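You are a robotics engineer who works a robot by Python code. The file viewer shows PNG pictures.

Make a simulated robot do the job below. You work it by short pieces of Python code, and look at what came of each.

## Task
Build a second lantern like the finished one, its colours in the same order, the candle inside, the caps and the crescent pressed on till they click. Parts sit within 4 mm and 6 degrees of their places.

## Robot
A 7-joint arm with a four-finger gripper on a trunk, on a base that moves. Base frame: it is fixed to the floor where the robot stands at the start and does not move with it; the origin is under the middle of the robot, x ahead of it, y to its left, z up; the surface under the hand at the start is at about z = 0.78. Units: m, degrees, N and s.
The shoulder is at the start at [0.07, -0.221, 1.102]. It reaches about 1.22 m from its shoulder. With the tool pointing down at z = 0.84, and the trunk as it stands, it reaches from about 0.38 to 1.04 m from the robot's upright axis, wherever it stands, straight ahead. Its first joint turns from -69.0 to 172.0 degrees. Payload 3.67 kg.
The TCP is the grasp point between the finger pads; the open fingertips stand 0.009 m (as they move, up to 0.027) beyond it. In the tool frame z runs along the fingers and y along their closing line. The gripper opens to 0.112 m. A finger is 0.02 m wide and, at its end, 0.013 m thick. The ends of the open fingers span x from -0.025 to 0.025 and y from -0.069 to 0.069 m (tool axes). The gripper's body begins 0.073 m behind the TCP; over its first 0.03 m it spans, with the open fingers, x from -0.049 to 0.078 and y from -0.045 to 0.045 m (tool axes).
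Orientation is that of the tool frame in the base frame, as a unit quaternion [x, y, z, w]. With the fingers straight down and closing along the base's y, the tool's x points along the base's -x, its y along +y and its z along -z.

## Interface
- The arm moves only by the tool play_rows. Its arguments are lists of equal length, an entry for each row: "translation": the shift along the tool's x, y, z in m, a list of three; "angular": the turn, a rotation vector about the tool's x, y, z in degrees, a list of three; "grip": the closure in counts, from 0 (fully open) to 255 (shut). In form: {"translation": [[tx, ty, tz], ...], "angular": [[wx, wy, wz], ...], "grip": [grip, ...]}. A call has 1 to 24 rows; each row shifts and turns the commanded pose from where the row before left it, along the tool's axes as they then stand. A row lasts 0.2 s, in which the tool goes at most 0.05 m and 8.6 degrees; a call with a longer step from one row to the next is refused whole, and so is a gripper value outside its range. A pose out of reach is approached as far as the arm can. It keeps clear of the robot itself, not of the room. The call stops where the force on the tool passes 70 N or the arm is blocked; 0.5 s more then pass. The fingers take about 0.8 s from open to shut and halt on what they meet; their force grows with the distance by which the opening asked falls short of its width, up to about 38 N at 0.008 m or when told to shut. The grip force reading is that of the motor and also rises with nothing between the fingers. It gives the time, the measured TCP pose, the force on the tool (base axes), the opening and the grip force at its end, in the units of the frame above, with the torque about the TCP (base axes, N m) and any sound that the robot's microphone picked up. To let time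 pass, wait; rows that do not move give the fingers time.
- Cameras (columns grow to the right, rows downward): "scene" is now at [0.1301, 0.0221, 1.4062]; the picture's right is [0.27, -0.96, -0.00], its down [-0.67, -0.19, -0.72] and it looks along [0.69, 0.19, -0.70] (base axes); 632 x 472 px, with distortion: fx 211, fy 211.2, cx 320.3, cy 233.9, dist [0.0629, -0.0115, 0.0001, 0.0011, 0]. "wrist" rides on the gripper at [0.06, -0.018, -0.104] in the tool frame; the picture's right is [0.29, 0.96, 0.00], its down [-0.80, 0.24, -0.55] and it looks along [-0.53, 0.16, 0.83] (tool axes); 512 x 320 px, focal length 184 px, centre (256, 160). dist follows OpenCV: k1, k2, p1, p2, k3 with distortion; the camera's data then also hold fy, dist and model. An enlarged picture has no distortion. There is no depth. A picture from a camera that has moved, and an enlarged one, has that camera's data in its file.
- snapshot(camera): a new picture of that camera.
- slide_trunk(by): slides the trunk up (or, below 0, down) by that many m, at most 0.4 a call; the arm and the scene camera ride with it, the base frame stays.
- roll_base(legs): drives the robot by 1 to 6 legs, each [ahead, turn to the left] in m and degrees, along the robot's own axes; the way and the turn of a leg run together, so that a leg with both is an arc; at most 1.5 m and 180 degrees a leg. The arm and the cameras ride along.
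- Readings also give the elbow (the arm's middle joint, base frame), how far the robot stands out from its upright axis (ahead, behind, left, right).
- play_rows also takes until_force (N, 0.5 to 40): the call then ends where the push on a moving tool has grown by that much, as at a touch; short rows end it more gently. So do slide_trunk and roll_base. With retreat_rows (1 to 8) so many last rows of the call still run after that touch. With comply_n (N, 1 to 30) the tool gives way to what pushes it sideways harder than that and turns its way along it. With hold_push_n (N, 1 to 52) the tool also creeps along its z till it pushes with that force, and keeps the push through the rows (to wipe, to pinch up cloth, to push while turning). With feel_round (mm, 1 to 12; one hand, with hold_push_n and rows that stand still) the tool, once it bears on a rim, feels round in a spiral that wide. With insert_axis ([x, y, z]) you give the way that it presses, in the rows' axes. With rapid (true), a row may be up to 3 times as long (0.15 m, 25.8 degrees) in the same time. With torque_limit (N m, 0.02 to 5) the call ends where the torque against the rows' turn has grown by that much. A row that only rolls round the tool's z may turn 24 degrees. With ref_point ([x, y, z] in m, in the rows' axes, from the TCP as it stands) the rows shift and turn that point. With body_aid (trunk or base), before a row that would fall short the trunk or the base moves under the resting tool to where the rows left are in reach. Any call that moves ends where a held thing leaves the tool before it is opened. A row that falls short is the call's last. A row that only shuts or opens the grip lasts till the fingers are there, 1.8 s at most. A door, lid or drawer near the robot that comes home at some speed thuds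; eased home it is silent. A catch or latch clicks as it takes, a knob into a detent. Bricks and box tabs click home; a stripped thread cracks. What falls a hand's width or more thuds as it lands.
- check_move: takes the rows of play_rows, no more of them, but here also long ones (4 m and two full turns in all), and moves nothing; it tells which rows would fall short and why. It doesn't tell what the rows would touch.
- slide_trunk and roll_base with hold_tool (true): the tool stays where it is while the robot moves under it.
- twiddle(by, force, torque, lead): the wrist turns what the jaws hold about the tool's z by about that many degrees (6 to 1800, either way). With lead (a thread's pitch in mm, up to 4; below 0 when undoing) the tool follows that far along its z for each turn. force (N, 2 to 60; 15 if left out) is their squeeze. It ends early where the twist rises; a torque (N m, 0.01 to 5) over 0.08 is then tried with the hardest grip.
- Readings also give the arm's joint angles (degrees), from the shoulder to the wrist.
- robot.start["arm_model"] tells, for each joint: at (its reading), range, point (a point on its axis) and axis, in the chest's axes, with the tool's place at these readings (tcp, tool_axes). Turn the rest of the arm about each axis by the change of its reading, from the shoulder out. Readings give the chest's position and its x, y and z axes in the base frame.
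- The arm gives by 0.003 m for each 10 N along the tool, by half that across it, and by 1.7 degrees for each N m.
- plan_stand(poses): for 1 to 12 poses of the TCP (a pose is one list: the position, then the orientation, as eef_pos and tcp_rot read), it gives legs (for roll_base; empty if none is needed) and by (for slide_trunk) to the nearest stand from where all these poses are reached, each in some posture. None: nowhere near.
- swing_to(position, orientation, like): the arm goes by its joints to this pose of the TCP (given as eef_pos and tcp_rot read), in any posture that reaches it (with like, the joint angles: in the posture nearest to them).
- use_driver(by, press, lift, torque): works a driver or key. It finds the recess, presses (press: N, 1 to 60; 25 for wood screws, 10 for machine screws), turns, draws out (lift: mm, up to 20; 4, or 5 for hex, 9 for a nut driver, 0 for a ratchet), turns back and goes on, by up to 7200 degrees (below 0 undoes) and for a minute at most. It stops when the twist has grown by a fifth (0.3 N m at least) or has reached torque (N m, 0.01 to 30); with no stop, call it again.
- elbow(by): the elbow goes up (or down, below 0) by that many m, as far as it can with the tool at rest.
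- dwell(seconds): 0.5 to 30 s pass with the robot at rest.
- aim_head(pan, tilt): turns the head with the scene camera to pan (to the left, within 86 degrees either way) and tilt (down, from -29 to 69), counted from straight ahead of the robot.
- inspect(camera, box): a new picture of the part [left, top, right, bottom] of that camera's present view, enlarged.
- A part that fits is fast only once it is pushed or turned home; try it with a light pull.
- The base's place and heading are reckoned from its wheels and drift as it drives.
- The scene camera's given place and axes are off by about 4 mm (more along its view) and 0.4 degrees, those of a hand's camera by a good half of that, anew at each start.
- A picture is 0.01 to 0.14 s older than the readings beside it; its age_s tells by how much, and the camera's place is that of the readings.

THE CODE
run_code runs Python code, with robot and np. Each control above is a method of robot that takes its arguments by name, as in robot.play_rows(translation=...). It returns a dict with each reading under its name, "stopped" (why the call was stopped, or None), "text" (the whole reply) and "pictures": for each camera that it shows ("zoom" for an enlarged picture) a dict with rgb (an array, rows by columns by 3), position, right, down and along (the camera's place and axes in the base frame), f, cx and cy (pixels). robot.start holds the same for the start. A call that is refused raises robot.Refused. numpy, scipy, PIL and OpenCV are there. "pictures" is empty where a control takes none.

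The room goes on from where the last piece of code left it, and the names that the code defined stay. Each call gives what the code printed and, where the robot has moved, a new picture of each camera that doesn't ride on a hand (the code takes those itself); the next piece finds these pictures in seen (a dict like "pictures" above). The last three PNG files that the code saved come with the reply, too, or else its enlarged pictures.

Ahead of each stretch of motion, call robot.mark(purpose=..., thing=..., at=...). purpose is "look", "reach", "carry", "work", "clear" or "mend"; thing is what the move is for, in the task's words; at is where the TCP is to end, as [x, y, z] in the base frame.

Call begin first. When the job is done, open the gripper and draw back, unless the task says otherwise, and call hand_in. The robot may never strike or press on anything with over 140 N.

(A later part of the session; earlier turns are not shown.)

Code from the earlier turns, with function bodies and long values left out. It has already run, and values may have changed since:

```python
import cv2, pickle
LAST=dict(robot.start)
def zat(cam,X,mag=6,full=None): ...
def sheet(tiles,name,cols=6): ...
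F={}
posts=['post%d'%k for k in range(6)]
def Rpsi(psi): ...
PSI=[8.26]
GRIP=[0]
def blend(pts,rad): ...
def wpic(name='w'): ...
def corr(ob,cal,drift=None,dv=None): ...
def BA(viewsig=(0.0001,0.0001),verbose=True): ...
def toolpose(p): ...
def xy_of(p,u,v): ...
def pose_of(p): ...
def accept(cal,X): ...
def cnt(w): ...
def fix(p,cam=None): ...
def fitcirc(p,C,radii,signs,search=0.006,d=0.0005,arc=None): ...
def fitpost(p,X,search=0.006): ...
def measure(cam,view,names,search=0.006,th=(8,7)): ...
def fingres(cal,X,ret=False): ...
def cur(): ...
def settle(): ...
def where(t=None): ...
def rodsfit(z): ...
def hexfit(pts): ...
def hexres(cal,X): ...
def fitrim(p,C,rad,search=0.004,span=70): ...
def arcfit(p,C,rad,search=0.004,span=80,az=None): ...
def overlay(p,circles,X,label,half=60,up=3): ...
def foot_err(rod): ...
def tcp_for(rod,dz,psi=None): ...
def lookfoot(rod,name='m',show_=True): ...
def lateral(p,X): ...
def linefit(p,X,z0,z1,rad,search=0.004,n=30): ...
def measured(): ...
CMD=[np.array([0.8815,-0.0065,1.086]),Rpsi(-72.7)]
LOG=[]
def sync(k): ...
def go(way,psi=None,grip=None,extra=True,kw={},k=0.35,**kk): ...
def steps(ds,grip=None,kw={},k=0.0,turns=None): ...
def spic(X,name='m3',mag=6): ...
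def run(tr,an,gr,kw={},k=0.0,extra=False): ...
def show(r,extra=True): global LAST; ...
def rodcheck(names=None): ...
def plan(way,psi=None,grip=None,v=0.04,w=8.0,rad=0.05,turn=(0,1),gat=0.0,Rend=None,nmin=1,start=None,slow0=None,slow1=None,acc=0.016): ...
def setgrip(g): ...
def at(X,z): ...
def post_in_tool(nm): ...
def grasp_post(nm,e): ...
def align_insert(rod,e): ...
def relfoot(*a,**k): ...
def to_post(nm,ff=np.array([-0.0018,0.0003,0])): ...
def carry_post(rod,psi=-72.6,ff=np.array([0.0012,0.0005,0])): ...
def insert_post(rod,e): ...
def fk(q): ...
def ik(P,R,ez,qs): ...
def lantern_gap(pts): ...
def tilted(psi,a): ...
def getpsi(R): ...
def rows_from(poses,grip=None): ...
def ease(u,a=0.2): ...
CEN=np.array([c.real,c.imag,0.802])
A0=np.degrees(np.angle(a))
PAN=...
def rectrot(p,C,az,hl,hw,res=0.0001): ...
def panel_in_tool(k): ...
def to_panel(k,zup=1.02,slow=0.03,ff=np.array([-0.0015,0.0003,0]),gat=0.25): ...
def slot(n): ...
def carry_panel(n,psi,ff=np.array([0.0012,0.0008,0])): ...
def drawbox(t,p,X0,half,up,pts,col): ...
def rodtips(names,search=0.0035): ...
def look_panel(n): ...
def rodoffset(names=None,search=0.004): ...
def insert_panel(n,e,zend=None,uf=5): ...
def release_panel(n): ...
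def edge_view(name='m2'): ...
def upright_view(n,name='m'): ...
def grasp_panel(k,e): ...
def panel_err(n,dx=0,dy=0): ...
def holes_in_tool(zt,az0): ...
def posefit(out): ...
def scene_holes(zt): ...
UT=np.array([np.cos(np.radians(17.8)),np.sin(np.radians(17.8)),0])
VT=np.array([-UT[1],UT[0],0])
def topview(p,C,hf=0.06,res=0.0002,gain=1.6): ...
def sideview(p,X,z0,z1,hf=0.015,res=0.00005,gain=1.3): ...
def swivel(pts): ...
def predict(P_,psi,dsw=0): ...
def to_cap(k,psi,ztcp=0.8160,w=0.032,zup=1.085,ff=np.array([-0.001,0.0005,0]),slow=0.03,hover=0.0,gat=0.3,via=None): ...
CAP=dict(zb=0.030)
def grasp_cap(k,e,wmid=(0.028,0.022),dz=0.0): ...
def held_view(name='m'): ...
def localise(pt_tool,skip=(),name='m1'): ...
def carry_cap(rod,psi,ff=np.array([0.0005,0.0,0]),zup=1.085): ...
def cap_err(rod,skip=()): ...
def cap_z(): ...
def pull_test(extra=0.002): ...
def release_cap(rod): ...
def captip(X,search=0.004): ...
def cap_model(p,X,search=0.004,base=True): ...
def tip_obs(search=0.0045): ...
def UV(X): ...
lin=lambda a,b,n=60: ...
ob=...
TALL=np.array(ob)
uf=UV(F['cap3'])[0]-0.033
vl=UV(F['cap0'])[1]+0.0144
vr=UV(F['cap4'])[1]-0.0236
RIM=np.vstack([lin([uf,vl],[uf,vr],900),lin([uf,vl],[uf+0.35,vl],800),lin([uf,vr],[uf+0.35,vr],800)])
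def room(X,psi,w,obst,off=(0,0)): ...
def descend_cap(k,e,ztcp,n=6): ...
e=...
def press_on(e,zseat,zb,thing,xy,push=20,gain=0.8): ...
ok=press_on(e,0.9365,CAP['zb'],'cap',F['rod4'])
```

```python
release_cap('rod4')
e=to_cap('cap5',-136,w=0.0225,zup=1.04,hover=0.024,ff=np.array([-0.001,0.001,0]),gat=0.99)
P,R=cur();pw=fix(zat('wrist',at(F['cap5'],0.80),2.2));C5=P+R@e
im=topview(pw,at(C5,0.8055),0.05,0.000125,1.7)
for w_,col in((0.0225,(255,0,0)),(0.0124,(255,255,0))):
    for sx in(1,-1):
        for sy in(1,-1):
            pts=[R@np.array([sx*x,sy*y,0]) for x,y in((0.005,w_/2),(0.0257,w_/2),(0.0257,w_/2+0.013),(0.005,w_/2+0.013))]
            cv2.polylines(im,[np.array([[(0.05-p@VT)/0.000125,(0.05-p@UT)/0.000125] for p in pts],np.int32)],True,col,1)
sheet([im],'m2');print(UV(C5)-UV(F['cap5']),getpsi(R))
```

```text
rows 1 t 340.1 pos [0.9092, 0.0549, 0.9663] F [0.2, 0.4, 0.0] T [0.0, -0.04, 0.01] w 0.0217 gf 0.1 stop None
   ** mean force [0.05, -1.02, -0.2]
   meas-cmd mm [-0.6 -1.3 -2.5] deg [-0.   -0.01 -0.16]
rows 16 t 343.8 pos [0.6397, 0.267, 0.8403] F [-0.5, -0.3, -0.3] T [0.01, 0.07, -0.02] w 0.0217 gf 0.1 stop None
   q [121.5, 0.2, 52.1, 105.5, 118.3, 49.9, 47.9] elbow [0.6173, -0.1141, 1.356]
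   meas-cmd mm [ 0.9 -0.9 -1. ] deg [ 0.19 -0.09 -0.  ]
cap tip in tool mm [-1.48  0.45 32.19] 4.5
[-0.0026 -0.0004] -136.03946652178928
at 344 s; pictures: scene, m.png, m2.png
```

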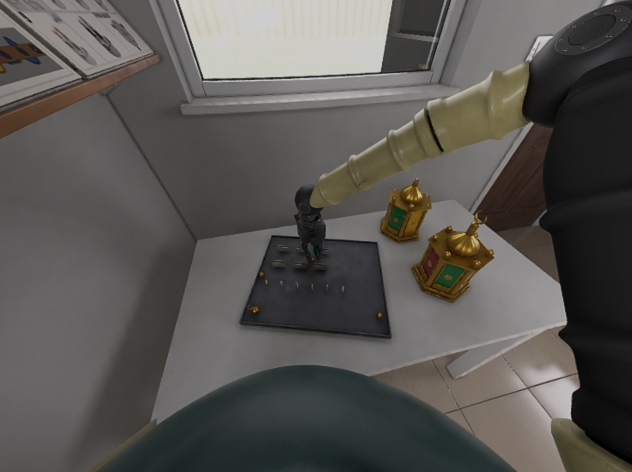

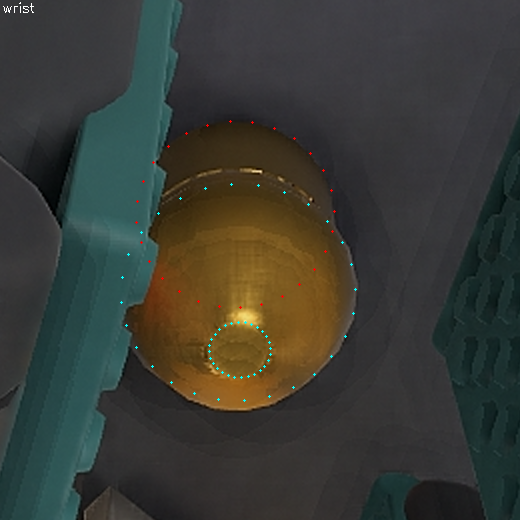

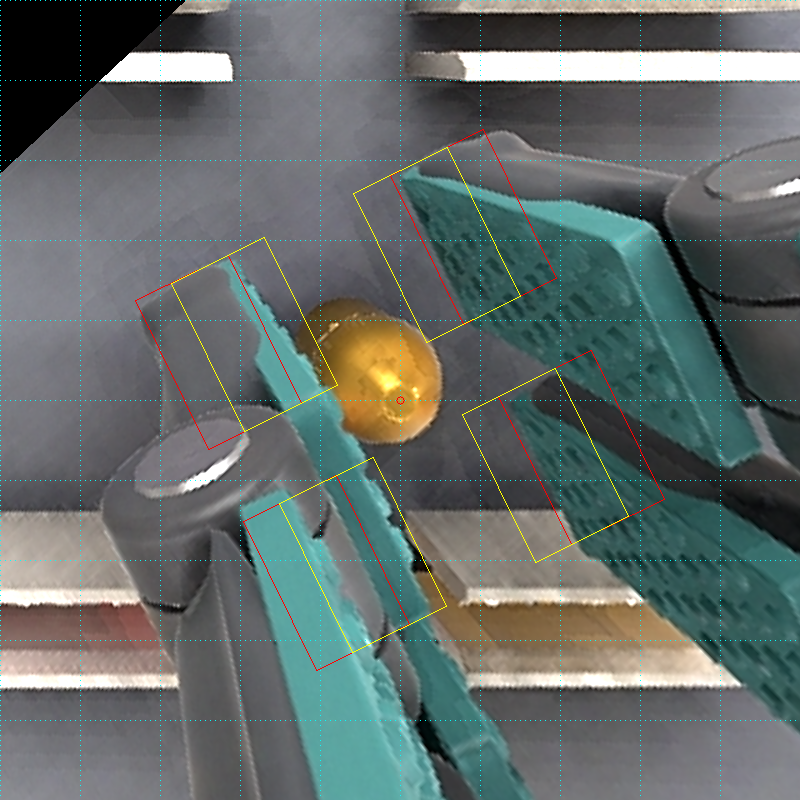

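```python
import inspect as _i
print(CMD,PSI,GRIP,CAP,e)
print({k:np.round(v,4) for k,v in F.items()})
p=wpic()
```

```text
[array([0.6368, 0.2676, 0.8397]), array([[ 0.7194,  0.6946,  0.0006],
       [ 0.6946, -0.7194,  0.0011],
       [ 0.0012, -0.0004, -1.    ]])] [np.float64(-136.00139875353173)] [205] {'zb': np.float64(0.030179119703150015)} [-0.0015  0.0005  0.0322]
{'post0': array([0.4861, 0.3629, 0.9153]), 'post1': array([0.5014, 0.3154, 0.9153]), 'post2': array([0.5169, 0.2679, 0.9153]), 'post3': array([0.5321, 0.2202, 0.9153]), 'post4': array([0.5475, 0.1727, 0.9154]), 'post5': array([0.5631, 0.1251, 0.9153]), 'hole0': array([0.748 , 0.1811, 0.7905]), 'hole1': array([0.769 , 0.1166, 0.7905]), 'hole2': array([0.7235, 0.0662, 0.7905]), 'hole3': array([0.6572, 0.0804, 0.7905]), 'hole4': array([0.6355, 0.1437, 0.7902]), 'hole5': array([0.6817, 0.1953, 0.7905]), 'cap0': array([0.5087, 0.3992, 0.8086]), 'cap1': array([0.5442, 0.3223, 0.8086]), 'cap2': array([0.4835, 0.2039, 0.8086]), 'cap3': array([0.4231, 0.2501, 0.8086]), 'cap4': array([0.5257, 0.001 , 0.8086]), 'cap5': array([0.6374, 0.2669, 0.806 ]), 'flame': array([0.4876, 0.1473, 0.8637]), 'pin': array([0.7016, 0.1309, 0.8786]), 'cres': array([0.392, 0.343, 0.8  ]), 'rod0': array([1.0157, 0.0089, 0.947 ]), 'rod1': array([ 0.9889, -0.0535,  0.947 ]), 'rod2': array([ 0.9215, -0.0615,  0.9471]), 'rod3': array([ 0.881 , -0.0071,  0.9471]), 'rod4': array([0.9077, 0.0552, 0.9471]), 'rod5': array([0.9751, 0.0632, 0.9471]), 'lflame': array([0.4835, 0.1581, 0.8047]), 'foot': array([ 0.882 , -0.0096,  0.9631]), 'ring': array([0.95 , 0.   , 0.812]), 'candle': array([0.4903, 0.1189, 0.846 ]), 'pangF': array([0.5719, 0.3694, 0.9145]), 'panrF': array([0.5949, 0.2981, 0.9145]), 'panyF': array([0.618 , 0.2271, 0.9145]), 'pangB':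 array([0.6428, 0.3923, 0.9145]), 'panbB': array([0.666 , 0.3212, 0.9145]), 'panyB': array([0.689 , 0.2502, 0.9145])}
at 344 s; pictures: w.png
```

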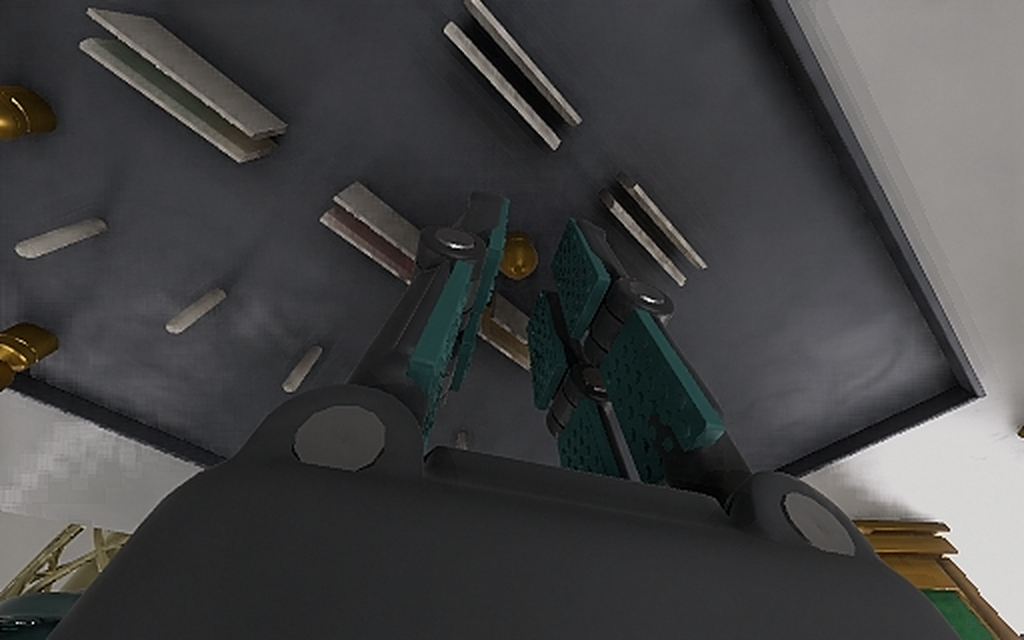

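```python
robot.mark(purpose='reach',thing='cap',at=at(F['cap5'],0.8165).tolist())
e2=e+CMD[1].T@(UT*0.0004)*[1,1,0]
r,e,t=descend_cap('cap5',e2,0.8165,4)
print(r['stopped'],r['force'],measured()[0],CMD[0])
sheet([t],'m');p=wpic()
```

```text
rows 7 t 345.5 pos [0.6375, 0.2671, 0.8152] F [-0.3, -0.6, -0.5] T [0.05, 0.02, 0.01] w 0.0217 gf 0.2 stop None
   meas-cmd mm [-0.1  0.8 -1.6] deg [ 0.13 -0.17  0.04]
cap tip in tool mm [-1.24  1.59  9.25] 5.1
None [-0.3, -0.6, -0.5] [0.6363 0.2672 0.8152] [0.6364 0.2663 0.8168]
at 346 s; pictures: scene, m.png, w.png
```

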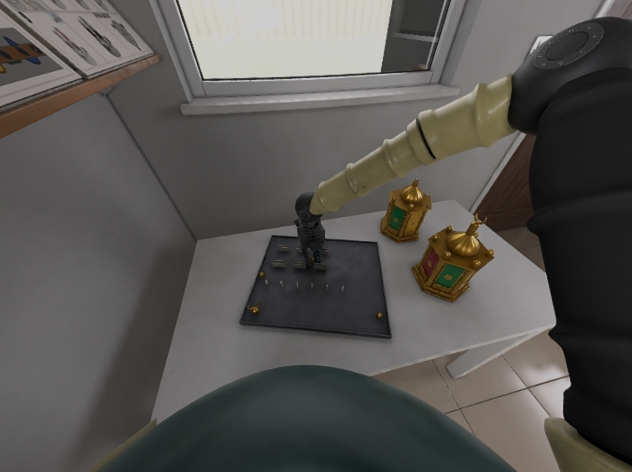

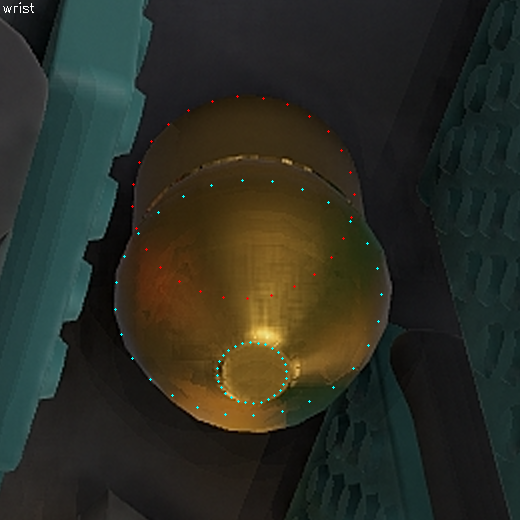

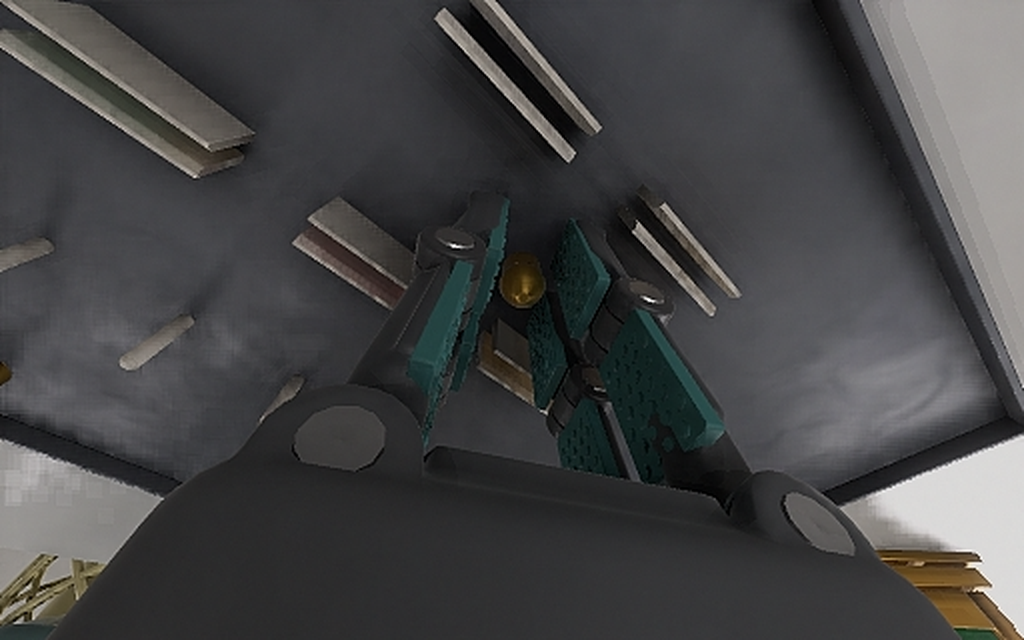

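```python
grasp_cap('cap5',np.array([-0.0005,0.0011,0]),wmid=(0.0217,0.0217))
sheet([held_view()],'m');p=wpic()
```

```text
rows 3 t 346.4 pos [0.6376, 0.2663, 0.8151] F [0.3, 0.2, -0.1] T [-0.02, 0.0, -0.02] w 0.0121 gf 37.7 stop None
   meas-cmd mm [-0.1  1.4 -1.1] deg [ 0.16 -0.18  0.04]
cap foot below TCP 0.030784328055500132
at 346 s; pictures: scene, m.png, w.png
```

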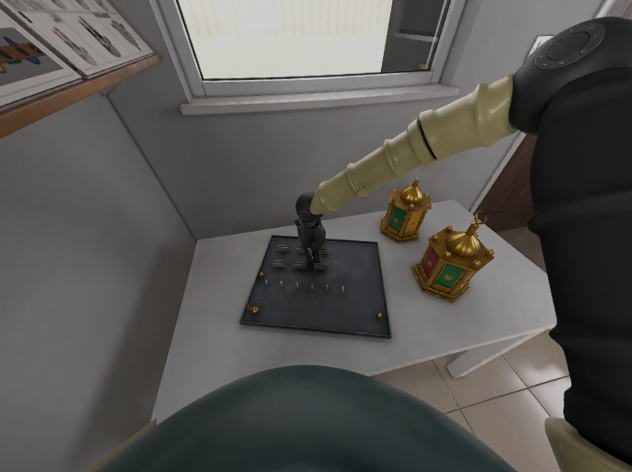

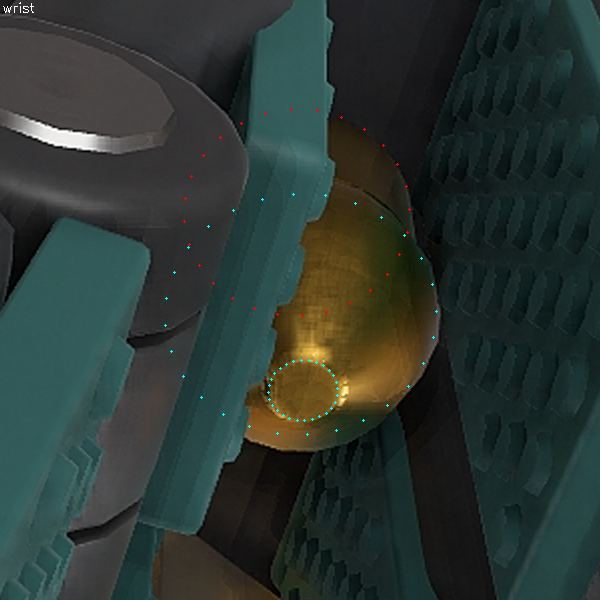

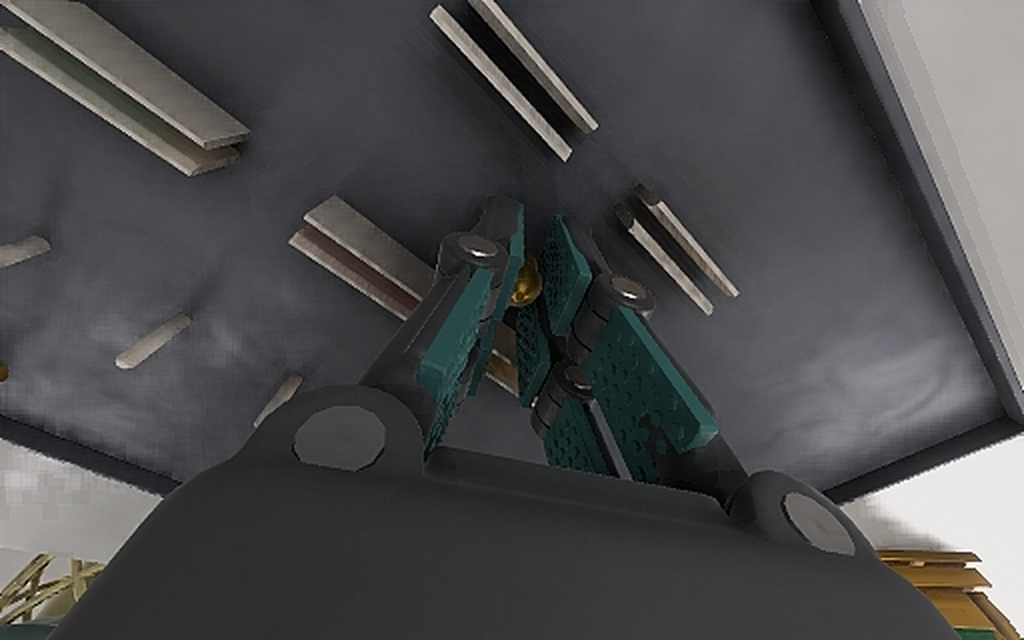

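```python
print(predict(at(F['rod1'],0.98),A0-150))
e=carry_cap('rod1',A0-150,ff=np.array([0.001,0.001,0]));p=wpic();print(LAST['elbow'] if 'elbow' in LAST else LAST.keys())
```

```text
(48, array([124.,  21.,  38.,  75., 134.,  68.,   1.]), array([ 0.613, -0.31 ,  1.358]), np.float64(0.155))
rows 22 t 351.2 pos [0.9899, -0.056, 0.9825] F [0.3, -0.4, -0.2] T [-0.03, -0.04, 0.0] w 0.0121 gf 37.8 stop None
   q [118.7, 26.5, 50.4, 74.7, 122.4, 74.9, 6.0] elbow [0.6248, -0.3488, 1.3118]
   meas-cmd mm [-0.8 -2.7 -0.8] deg [-0.29  0.06 -0.01]
tips mm {'rod0': [0.5, -0.6], 'rod4': [0.2, 0.2]}
  shift [-0.55  0.39 -0.41] [-0.   -0.01  0.05] max res 0.7
cap foot - rod tip mm [-0.84 -1.    3.46]
[0.6248, -0.3488, 1.3118]
at 351 s; pictures: scene, m1.png, w.png
```

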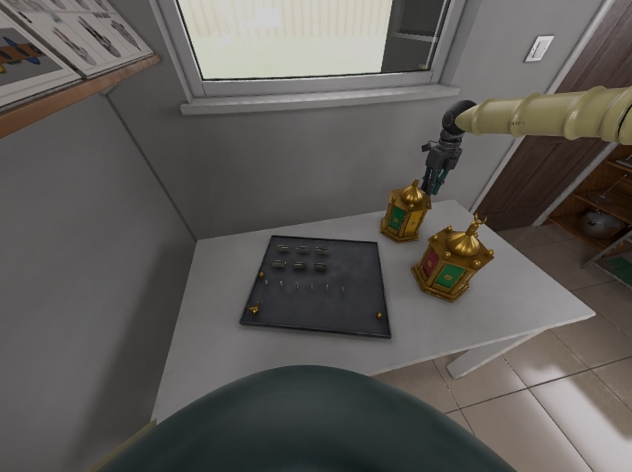

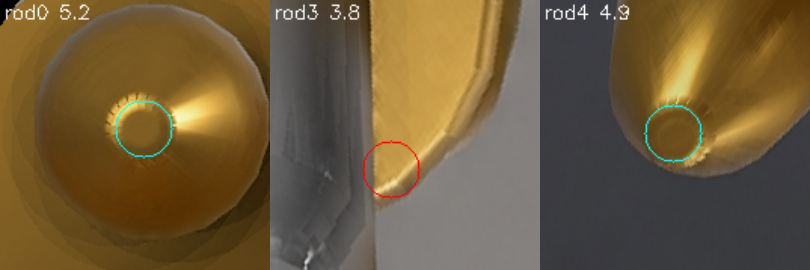

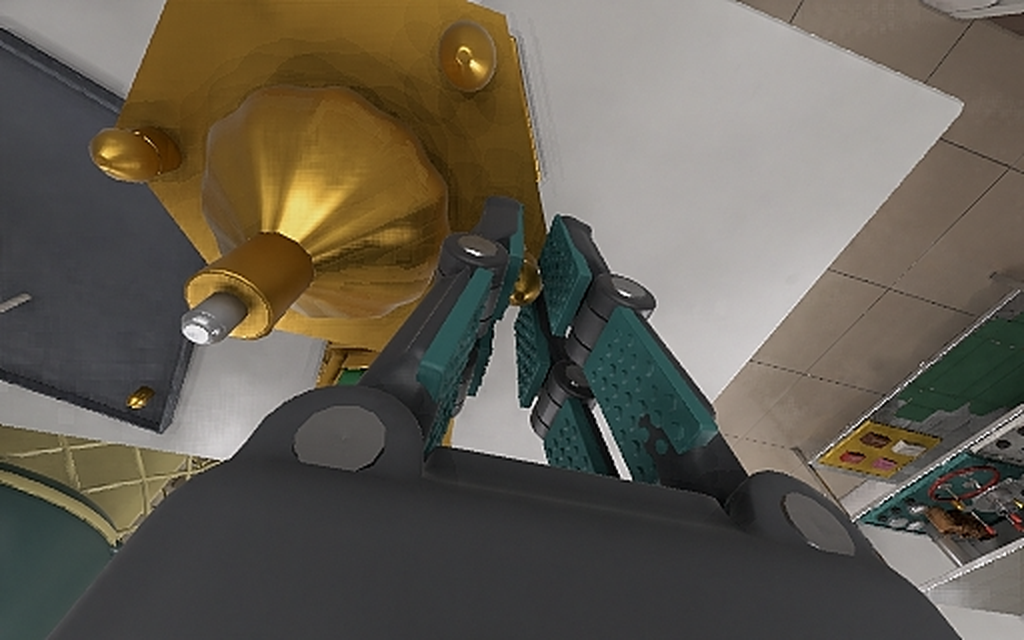

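```python
ok=press_on(e,0.9365,CAP['zb'],'cap',F['rod1']);print(ok)
sheet([held_view()],'m');p=spic(at(F['rod1'],0.95))
```

```text
rows 7 t 353.4 pos [0.9902, -0.0544, 0.975] F [0.6, -2.9, 1.1] T [-0.1, -0.03, -0.01] w 0.0121 gf 37.9 stop stopped in row 7: the force on the tool changed by as much as was asked; th
   meas-cmd mm [-1.  -1.3  0. ] deg [-0.26 -0.05  0.01]
foot z 0.9441
rows 11 t 355.9 pos [0.9908, -0.0547, 0.9678] F [0.7, -5.4, 13.1] T [-0.02, 0.03, -0.01] w 0.0121 gf 37.7 stop None
   ** heard snap
   meas-cmd mm [-0.8 -1.7  8.1] deg [-0.02 -0.19 -0.04]
foot z 0.9368
rows 5 t 357.2 pos [0.9889, -0.0558, 0.9702] F [-0.3, -3.1, 1.2] T [-0.02, -0.01, 0.01] w 0.0121 gf 37.6 stop None
   ** mean force [-0.22, -1.61, -2.36]
   ** heard pop
   meas-cmd mm [-1.5 -0.9  0.6] deg [-0.07 -0.17 -0.02]
rose mm 2.6
True
at 357 s; pictures: scene, m.png, m3.png
```

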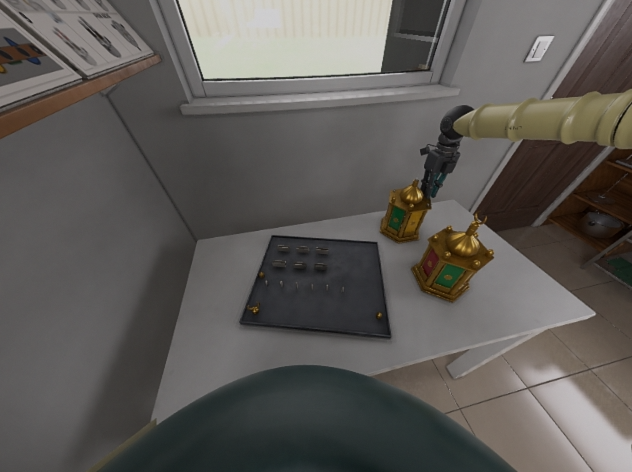

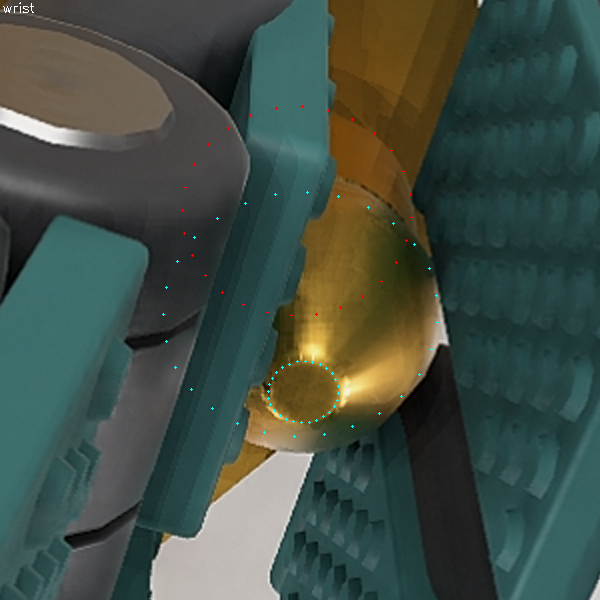

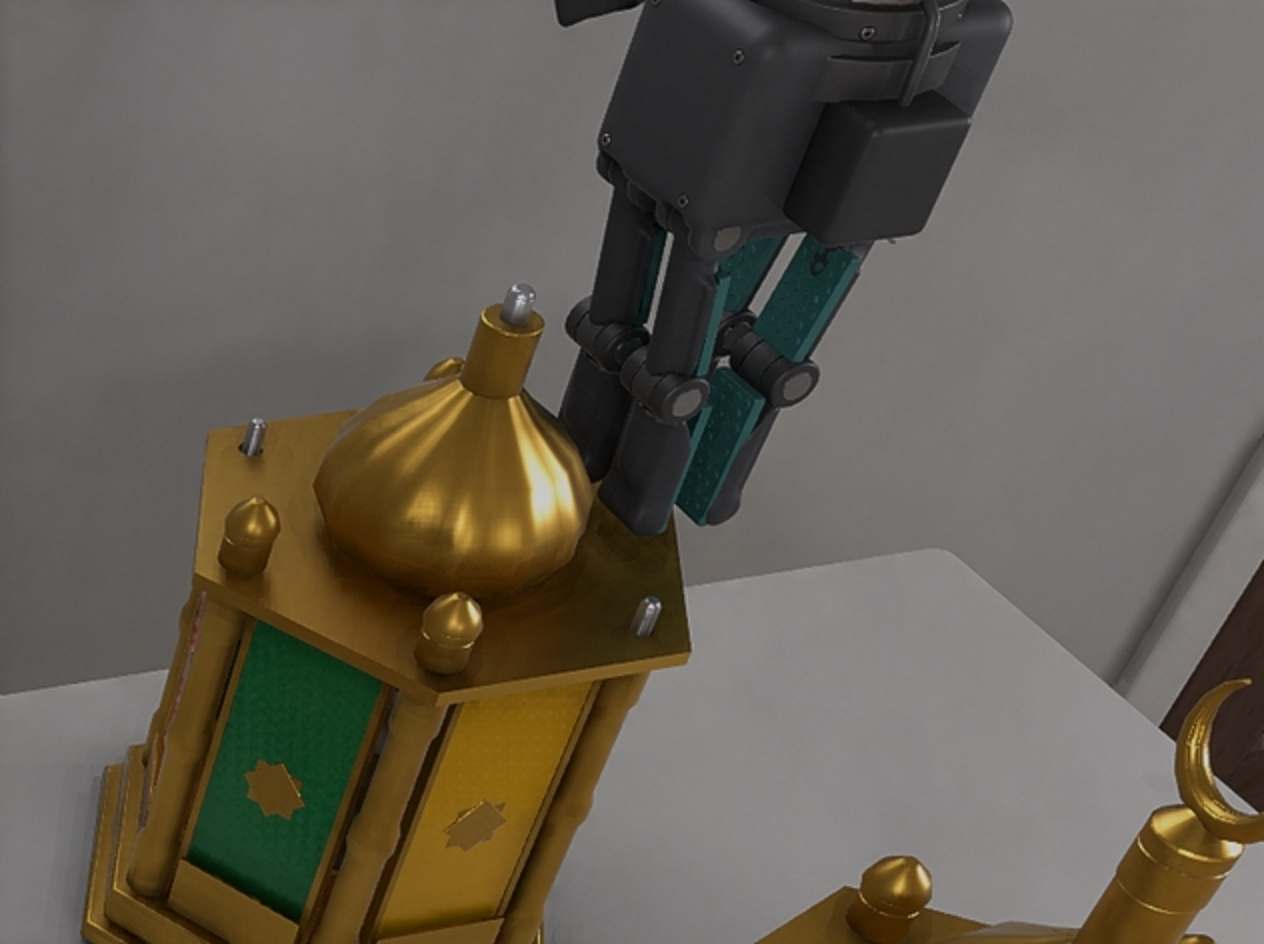

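```python
robot.mark(purpose='mend',thing='cap',at=at(F['rod1'],0.9495+CAP['zb']).tolist())
r=steps([[0,-0.0003,0.003],[0,-0.0002,0.004],[0,0,0.003],[0,0,0.0015]]);settle()
e=cap_err('rod1');sheet([held_view()],'m')
```

```text
rows 4 t 358.2 pos [0.991, -0.0541, 0.9805] F [0.2, -0.3, -0.3] T [0.02, -0.04, -0.05] w 0.0121 gf 37.9 stop None
   meas-cmd mm [-0.4 -1.  -1.4] deg [-0.1  -0.17  0.02]
tips mm {'rod0': [0.6, -1.9], 'rod4': [0.9, -2.3]}
  shift [-0.49  1.93  0.32] [ 0.01  0.01 -0.02] max res 1.0
cap foot - rod tip mm [ 0.07 -0.09  1.74]
at 358 s; pictures: scene, m1.png, m.png
```

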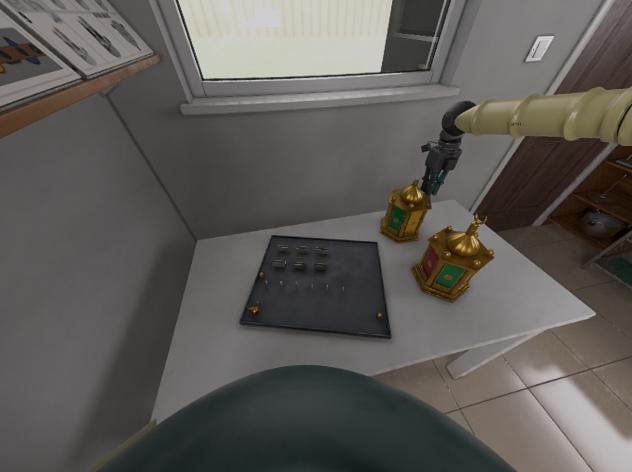

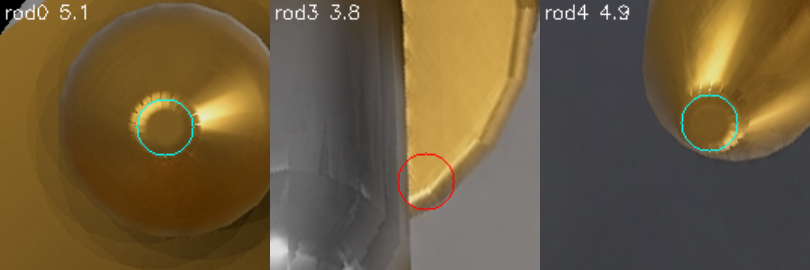

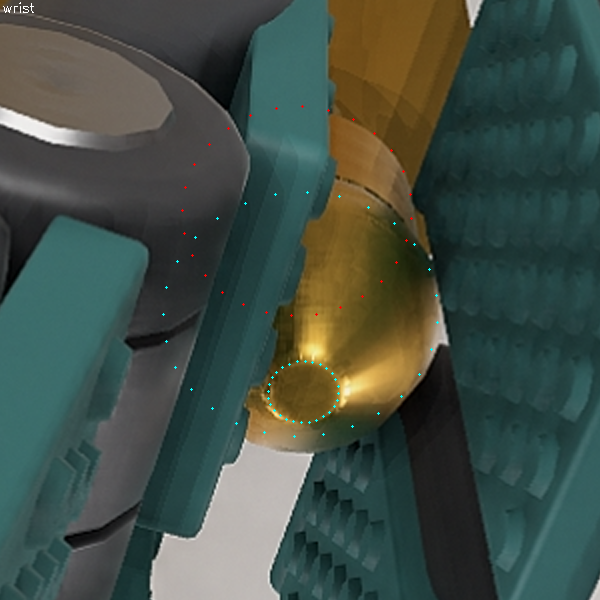

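```python
def press_only(e,zseat,zb,thing,xy,push=20,gain=0.8,over=0.0085):
    robot.mark(purpose='work',thing=thing,at=at(xy,zseat+zb).tolist());e=e*gain
    h=measured()[0][2]-zb-(zseat+0.0045);n=int(np.ceil((h-0.0015)/0.0018))
    r=steps([[-e[0]*0.7,-e[1]*0.7,-0.0005],[-e[0]*0.3,-e[1]*0.3,-0.001]]+[[0,0,-(h-0.0015)/n]]*n,kw=dict(until_force=6));z=measured()[0][2]-zb;print('foot z',round(z,4))
    if r['stopped'] and z>zseat+0.0085: return False,r
    f=np.array(r['force'])*[1,1,0];give=f*0.00025 if np.linalg.norm(f)>2 else 0*f
    n=int(np.ceil((CMD[0][2]-zb-zseat+over)/0.0014))
    r=steps([give+[0,0,-0.0014]]+[[0,0,-0.0014]]*(n-1),kw=dict(until_force=push));print('foot z',round(measured()[0][2]-zb,4))
    return 'heard' in r,r
ok,r=press_only(np.array([0,0.0003,0]),0.9365,CAP['zb'],'cap',F['rod1']);print(ok,r['text'])
```

```text
rows 6 t 359.6 pos [0.9909, -0.0554, 0.9724] F [0.0, -0.9, -0.4] T [-0.05, 0.02, 0.01] w 0.0121 gf 37.6 stop None
   meas-cmd mm [-1.2 -0.7 -0.4] deg [-0.06 -0.13  0.02]
foot z 0.942
rows 11 t 362.0 pos [0.9906, -0.0547, 0.9668] F [0.2, -2.4, 15.5] T [-0.04, 0.07, 0.01] w 0.0121 gf 38.3 stop None
   ** heard snap
   meas-cmd mm [-1.3 -0.7  9.3] deg [ 0.06 -0.21 -0.06]
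foot z 0.9363
True time_s: 362.0
eef_pos: [0.9906, -0.0547, 0.9668]
tcp_rot: [0.949, 0.315, 0.001, 0.001]
force: [0.2, -2.4, 15.5]
ft_torque: [-0.04, 0.07, 0.01]
grip_width: 0.0121
grasp_force: 38.3
joint angles: [117.7, 26.6, 50.4, 75.0, 121.7, 73.6, 6.4]
elbow: [0.6298, -0.3496, 1.3077]
joints allow a turn about the tool's z of: [180.0, -180.0]
trunk travel left (down, up): [-0.551, 0.289]
robot x, y, heading: [0.0683, 0.0043, 8.0]
stands out: [0.971, 0.28, 0.3, 0.529]
chest position: [0.0689, 0.0051, 1.103]
chest axes: [[0.99, 0.1411, 0.001], [-0.1411, 0.99, 0.0002], [-0.001, -0.0003, 1.0]]
head pan, tilt: [15.5, 44.1]
heard: snap
at 362 s; pictures: scene
```

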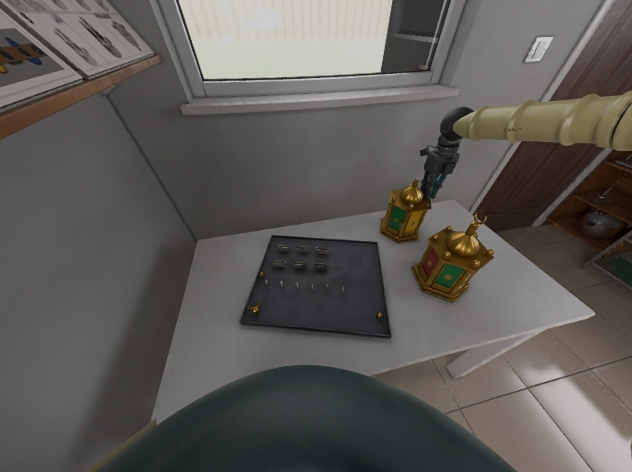

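```python
r=pull_test(0.002)
```

```text
rows 5 t 363.3 pos [0.991, -0.0545, 0.9708] F [0.9, -1.4, 1.0] T [-0.06, 0.0, 0.02] w 0.0121 gf 38.2 stop None
   ** mean force [-0.27, -1.11, -2.53]
   ** heard pop
   meas-cmd mm [-0.8 -0.5  1.6] deg [-0.06 -0.13 -0.02]
rose mm 3.6
at 363 s; pictures: scene
```

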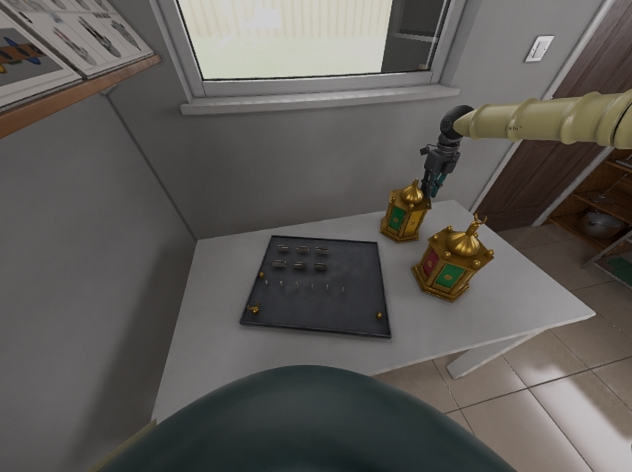

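```python
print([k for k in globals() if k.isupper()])
robot.mark(purpose='mend',thing='cap',at=at(F['rod1'],0.9495+CAP['zb']).tolist())
r=steps([[0,-0.0002,0.003],[0,0,0.004],[0,0,0.003],[0,0,0.0015]]);settle()
e=cap_err('rod1')
P_,R_=measured();print('tilt',np.degrees(R_[:2,2]).round(2))
sheet([held_view()],'m')
```

```text
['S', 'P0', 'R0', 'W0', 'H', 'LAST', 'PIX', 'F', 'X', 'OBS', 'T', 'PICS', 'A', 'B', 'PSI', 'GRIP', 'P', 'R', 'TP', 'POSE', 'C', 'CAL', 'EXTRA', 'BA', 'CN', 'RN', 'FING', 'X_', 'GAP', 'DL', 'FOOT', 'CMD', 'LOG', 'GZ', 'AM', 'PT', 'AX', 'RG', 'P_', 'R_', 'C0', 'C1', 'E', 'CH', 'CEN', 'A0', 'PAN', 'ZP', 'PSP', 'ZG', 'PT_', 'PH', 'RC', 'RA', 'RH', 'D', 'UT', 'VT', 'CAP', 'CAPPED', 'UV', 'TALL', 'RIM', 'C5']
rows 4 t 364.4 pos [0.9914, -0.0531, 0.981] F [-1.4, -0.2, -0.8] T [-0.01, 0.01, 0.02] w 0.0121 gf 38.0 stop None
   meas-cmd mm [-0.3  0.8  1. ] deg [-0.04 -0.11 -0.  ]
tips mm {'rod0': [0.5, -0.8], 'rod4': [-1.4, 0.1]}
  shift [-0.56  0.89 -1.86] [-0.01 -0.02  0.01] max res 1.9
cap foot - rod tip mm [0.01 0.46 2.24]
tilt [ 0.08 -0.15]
at 364 s; pictures: scene, m1.png, m.png
```

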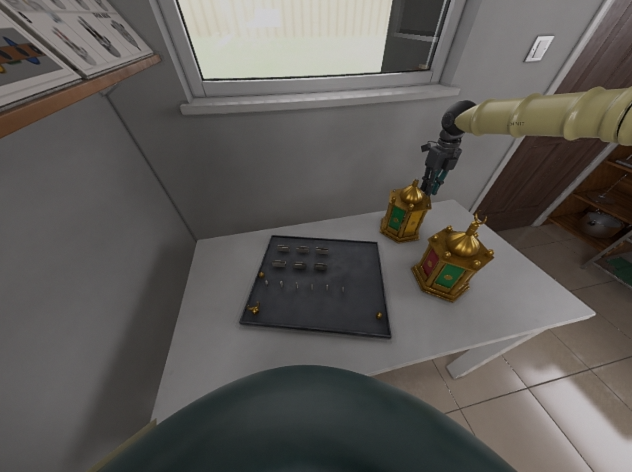

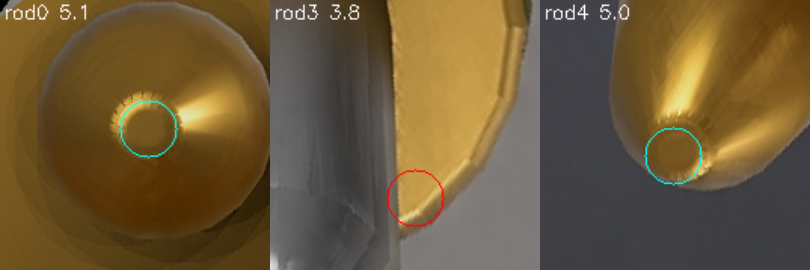

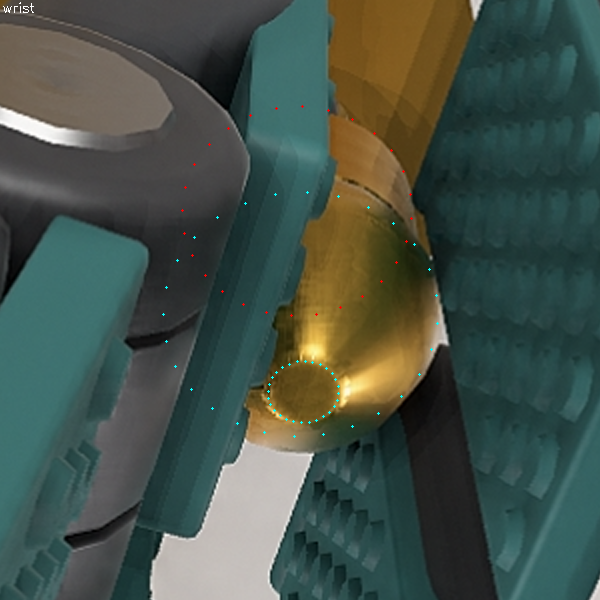

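```python
for t_,d_,_ in LOG[-36:]: print(t_,(d_*1000).round(1))
```

```text
289.2 [ 1.1  0.8 -2.2]
294.5 [-1.5 -2.8 -1.3]
295.1 [-0.3  0.3 -0.2]
297.8 [-1.6 -1.4  0. ]
299.8 [-0.9 -1.9  8.5]
300.9 [-1.  -1.3 -1.4]
301.5 [-0.3 -2.3 -0.9]
307.6 [ 0.4 -0.   6. ]
308.3 [ 1.1 -0.1 -1.1]
309.4 [ 2.1 -0.9 -1.9]
310.4 [ 2.4 -0.6 -0.9]
315.0 [-1.  -2.9  0.4]
317.2 [-0.9 -0.9  0. ]
319.7 [-0.7 -2.4  7.6]
320.8 [ 0.  -1.4 -2.3]
322.2 [-0.8 -0.8 -2.7]
326.9 [ 1.2 -0.8 -0. ]
328.8 [-0.8  1.2 -0.9]
329.9 [ 1.1  0.3 -1.7]
334.1 [-0.7 -1.8 -0.1]
336.1 [-1.3 -2.  -0.5]
338.0 [-1.  -3.   7.7]
339.1 [-1.4 -2.1 -2.5]
340.1 [-0.6 -1.3 -2.5]
343.8 [ 0.9 -0.9 -1. ]
345.5 [-0.1  0.8 -1.6]
346.4 [-0.1  1.4 -1.1]
351.2 [-0.8 -2.7 -0.8]
353.4 [-1.  -1.3  0. ]
355.9 [-0.8 -1.7  8.1]
357.2 [-1.5 -0.9  0.6]
358.2 [-0.4 -1.  -1.4]
359.6 [-1.2 -0.7 -0.4]
362.0 [-1.3 -0.7  9.3]
363.3 [-0.8 -0.5  1.6]
364.4 [-0.3  0.8  1. ]
at 364 s; pictures: none, as the robot has not moved
```

```python
ok,r=press_only(np.array([0,0.0005,0]),0.9365,CAP['zb'],'cap',F['rod1'],over=0.009);print(ok)
if ok:
    Z0=measured()[0][2];ov=Z0-CMD[0][2];f0=r['force'][2];print('over',ov,'F',f0)
    up=ov-0.001
    r=steps([[0,0,up*0.35],[0,0,up*0.3],[0,0,up*0.2],[0,0,up*0.15],[0,0,0],[0,0,0],[0,0,0]])
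    print('cmd-z0',CMD[0][2]-Z0,'rose',measured()[0][2]-Z0)
```

```text
rows 7 t 366.1 pos [0.9905, -0.055, 0.9715] F [0.1, -0.2, 0.2] T [-0.03, -0.02, -0.06] w 0.0121 gf 38.4 stop None
   meas-cmd mm [-0.5 -0.6 -0.1] deg [-0.03 -0.06  0.  ]
foot z 0.9399
rows 9 t 368.2 pos [0.9909, -0.0551, 0.9663] F [2.2, -0.2, 17.5] T [-0.02, 0.09, 0.01] w 0.0121 gf 37.7 stop None
   ** heard snap
   meas-cmd mm [-0.1 -0.5  8. ] deg [ 0.04 -0.32 -0.07]
foot z 0.9355
True
over 0.008027057255346692 F 17.5
rows 7 t 369.7 pos [0.991, -0.055, 0.9663] F [-0.7, -0.7, 2.4] T [-0.04, 0.0, 0.01] w 0.0121 gf 37.3 stop None
   ** mean force [-1.02, 0.46, 2.19]
   meas-cmd mm [-0.6 -0.4  1.1] deg [ 0.08 -0.16 -0.07]
cmd-z0 -0.001000000000000112 rose 0.0001191308337440411
at 370 s; pictures: scene
```

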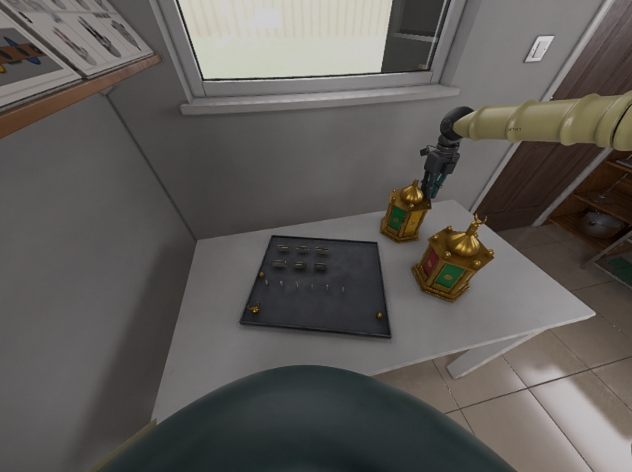

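```python
r=steps([[0,0,0.001],[0,0,0.0008],[0,0,0.0005],[0,0,0],[0,0,0],[0,0,0],[0,0,0]])
print('cmd-z0',CMD[0][2]-Z0,'rose',measured()[0][2]-Z0)
```

```text
rows 7 t 371.2 pos [0.991, -0.0551, 0.9663] F [-0.9, 1.6, 0.2] T [0.07, 0.03, 0.01] w 0.0121 gf 37.5 stop None
   ** mean force [-1.0, 1.69, 0.72]
   meas-cmd mm [-0.7 -0.5 -1.2] deg [ 0.08 -0.12 -0.07]
cmd-z0 0.0012999999999998568 rose 0.00014333531338550642
at 371 s; pictures: scene
```

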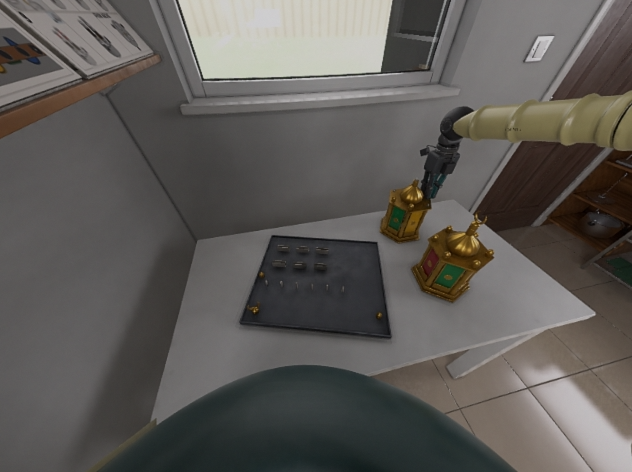

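```python
r=steps([[0,0,0.0005]]*8+[[0,0,0]]*0,kw=dict(until_force=3.0))
print('cmd-z0',CMD[0][2]-Z0,'rose',measured()[0][2]-Z0);print(r['stopped'])
```

```text
rows 8 t 372.4 pos [0.991, -0.0551, 0.9663] F [-1.2, 2.1, -0.1] T [0.05, 0.05, -0.01] w 0.0121 gf 37.7 stop stopped in row 4: the force on the tool changed by as much as was asked; th
   meas-cmd mm [-0.6 -0.5  0. ] deg [ 0.07 -0.06 -0.09]
cmd-z0 9.649514531950842e-05 rose 9.649514531950842e-05
stopped in row 4: the force on the tool changed by as much as was asked; the commanded pose now lies on the row's line, as far along as the tool got
at 372 s; pictures: scene
```

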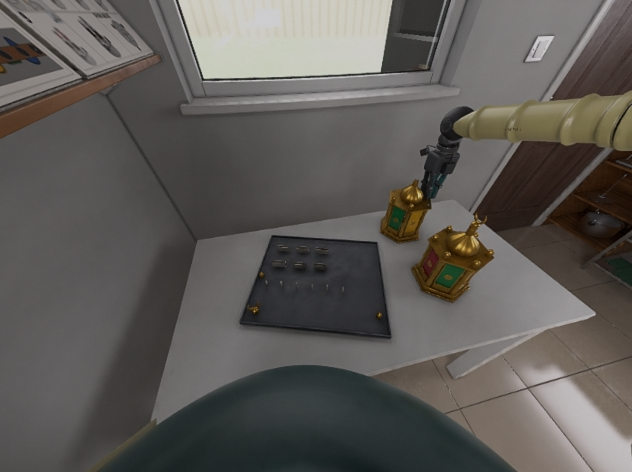

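```python
release_cap('rod1')
print('heard' in LAST)
for k,z in (('cap4',0.85),('rod2',0.98),('cap0',0.85),('rod5',0.98)): print(k,predict(at(F[k],z),A0-30))
```

```text
rows 1 t 373.4 pos [0.9923, -0.0566, 0.9674] F [-0.6, -1.1, 0.8] T [-0.04, 0.03, 0.01] w 0.0207 gf 0.1 stop None
   ** mean force [-0.59, 0.3, 0.02]
   meas-cmd mm [-0.2 -1.4  0.2] deg [ 0.14 -0.03 -0.07]
False
cap4 (35, array([124.,  31.,  50., 140.,  95.,  55., -51.]), array([ 0.595, -0.391,  1.342]), np.float64(0.144))
rod2 (35, array([ 124.,   31.,   49.,   88.,  121.,   71., -107.]), array([ 0.598, -0.391,  1.337]), np.float64(0.13))
cap0 (35, array([113., -10.,  68., 101., 110.,  61., -47.]), array([ 0.618, -0.014,  1.292]), np.float64(0.231))
rod5 (35, array([ 116.,   18.,   55.,   72.,  122.,   75., -107.]), array([ 0.647, -0.274,  1.304]), np.float64(0.141))
at 373 s; pictures: scene
```

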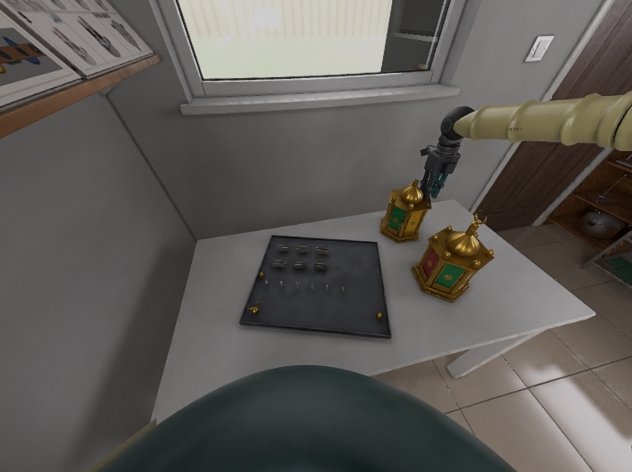

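```python
e=to_cap('cap4',A0-30,ztcp=0.8228,w=0.0223,zup=1.085,hover=0.020,ff=np.array([-0.0012,0.001,0]),gat=0.2)
print(GRIP,measured()[0],CMD[0]);p=wpic()
```

```text
rows 26 t 379.4 pos [0.5254, 0.0008, 0.8431] F [0.0, -0.1, -0.8] T [0.0, 0.0, -0.01] w 0.0207 gf 0.0 stop None
   q [114.6, 36.2, 58.7, 140.1, 90.9, 64.7, -50.3] elbow [0.6116, -0.4272, 1.2698]
   meas-cmd mm [ 1.  -0.8 -0.2] deg [ 0.07 -0.05 -0.  ]
cap tip in tool mm [-0.67 -1.94 33.65] 4.3
[205] [0.5256 0.0012 0.8426] [0.5249 0.0017 0.8427]
at 379 s; pictures: scene, m.png, w.png
```

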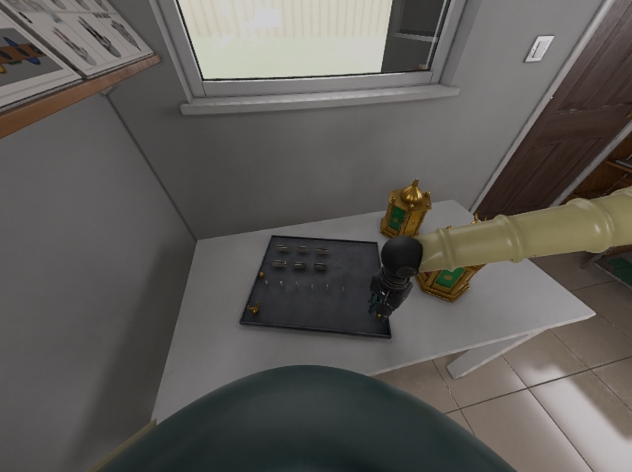

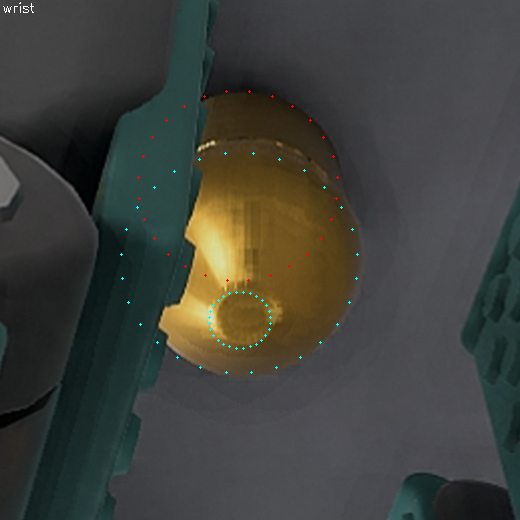

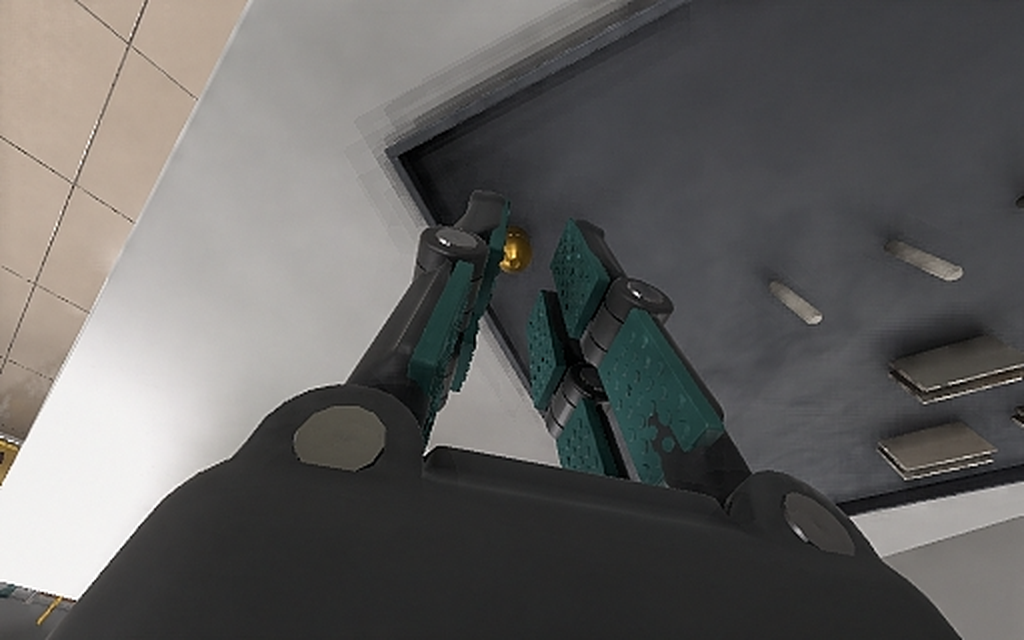

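```python
r,e,t=descend_cap('cap4',e*0.9,0.8222,4)
print(r['stopped'],r['force'],measured()[0],CMD[0])
sheet([t],'m');p=spic(at(F['cap4'],0.81))
```

```text
rows 7 t 381.2 pos [0.5263, -0.0003, 0.823] F [0.5, 0.0, 0.6] T [-0.04, 0.02, 0.04] w 0.0207 gf 0.1 stop None
   meas-cmd mm [ 1.5 -0.4  1. ] deg [ 0.08 -0.05 -0.06]
cap tip in tool mm [ 0.05  0.68 14.88] 4.9
None [0.5, 0.0, 0.6] [ 0.5263 -0.0005  0.8233] [ 0.5247 -0.0001  0.8223]
at 381 s; pictures: scene, m.png, m3.png
```

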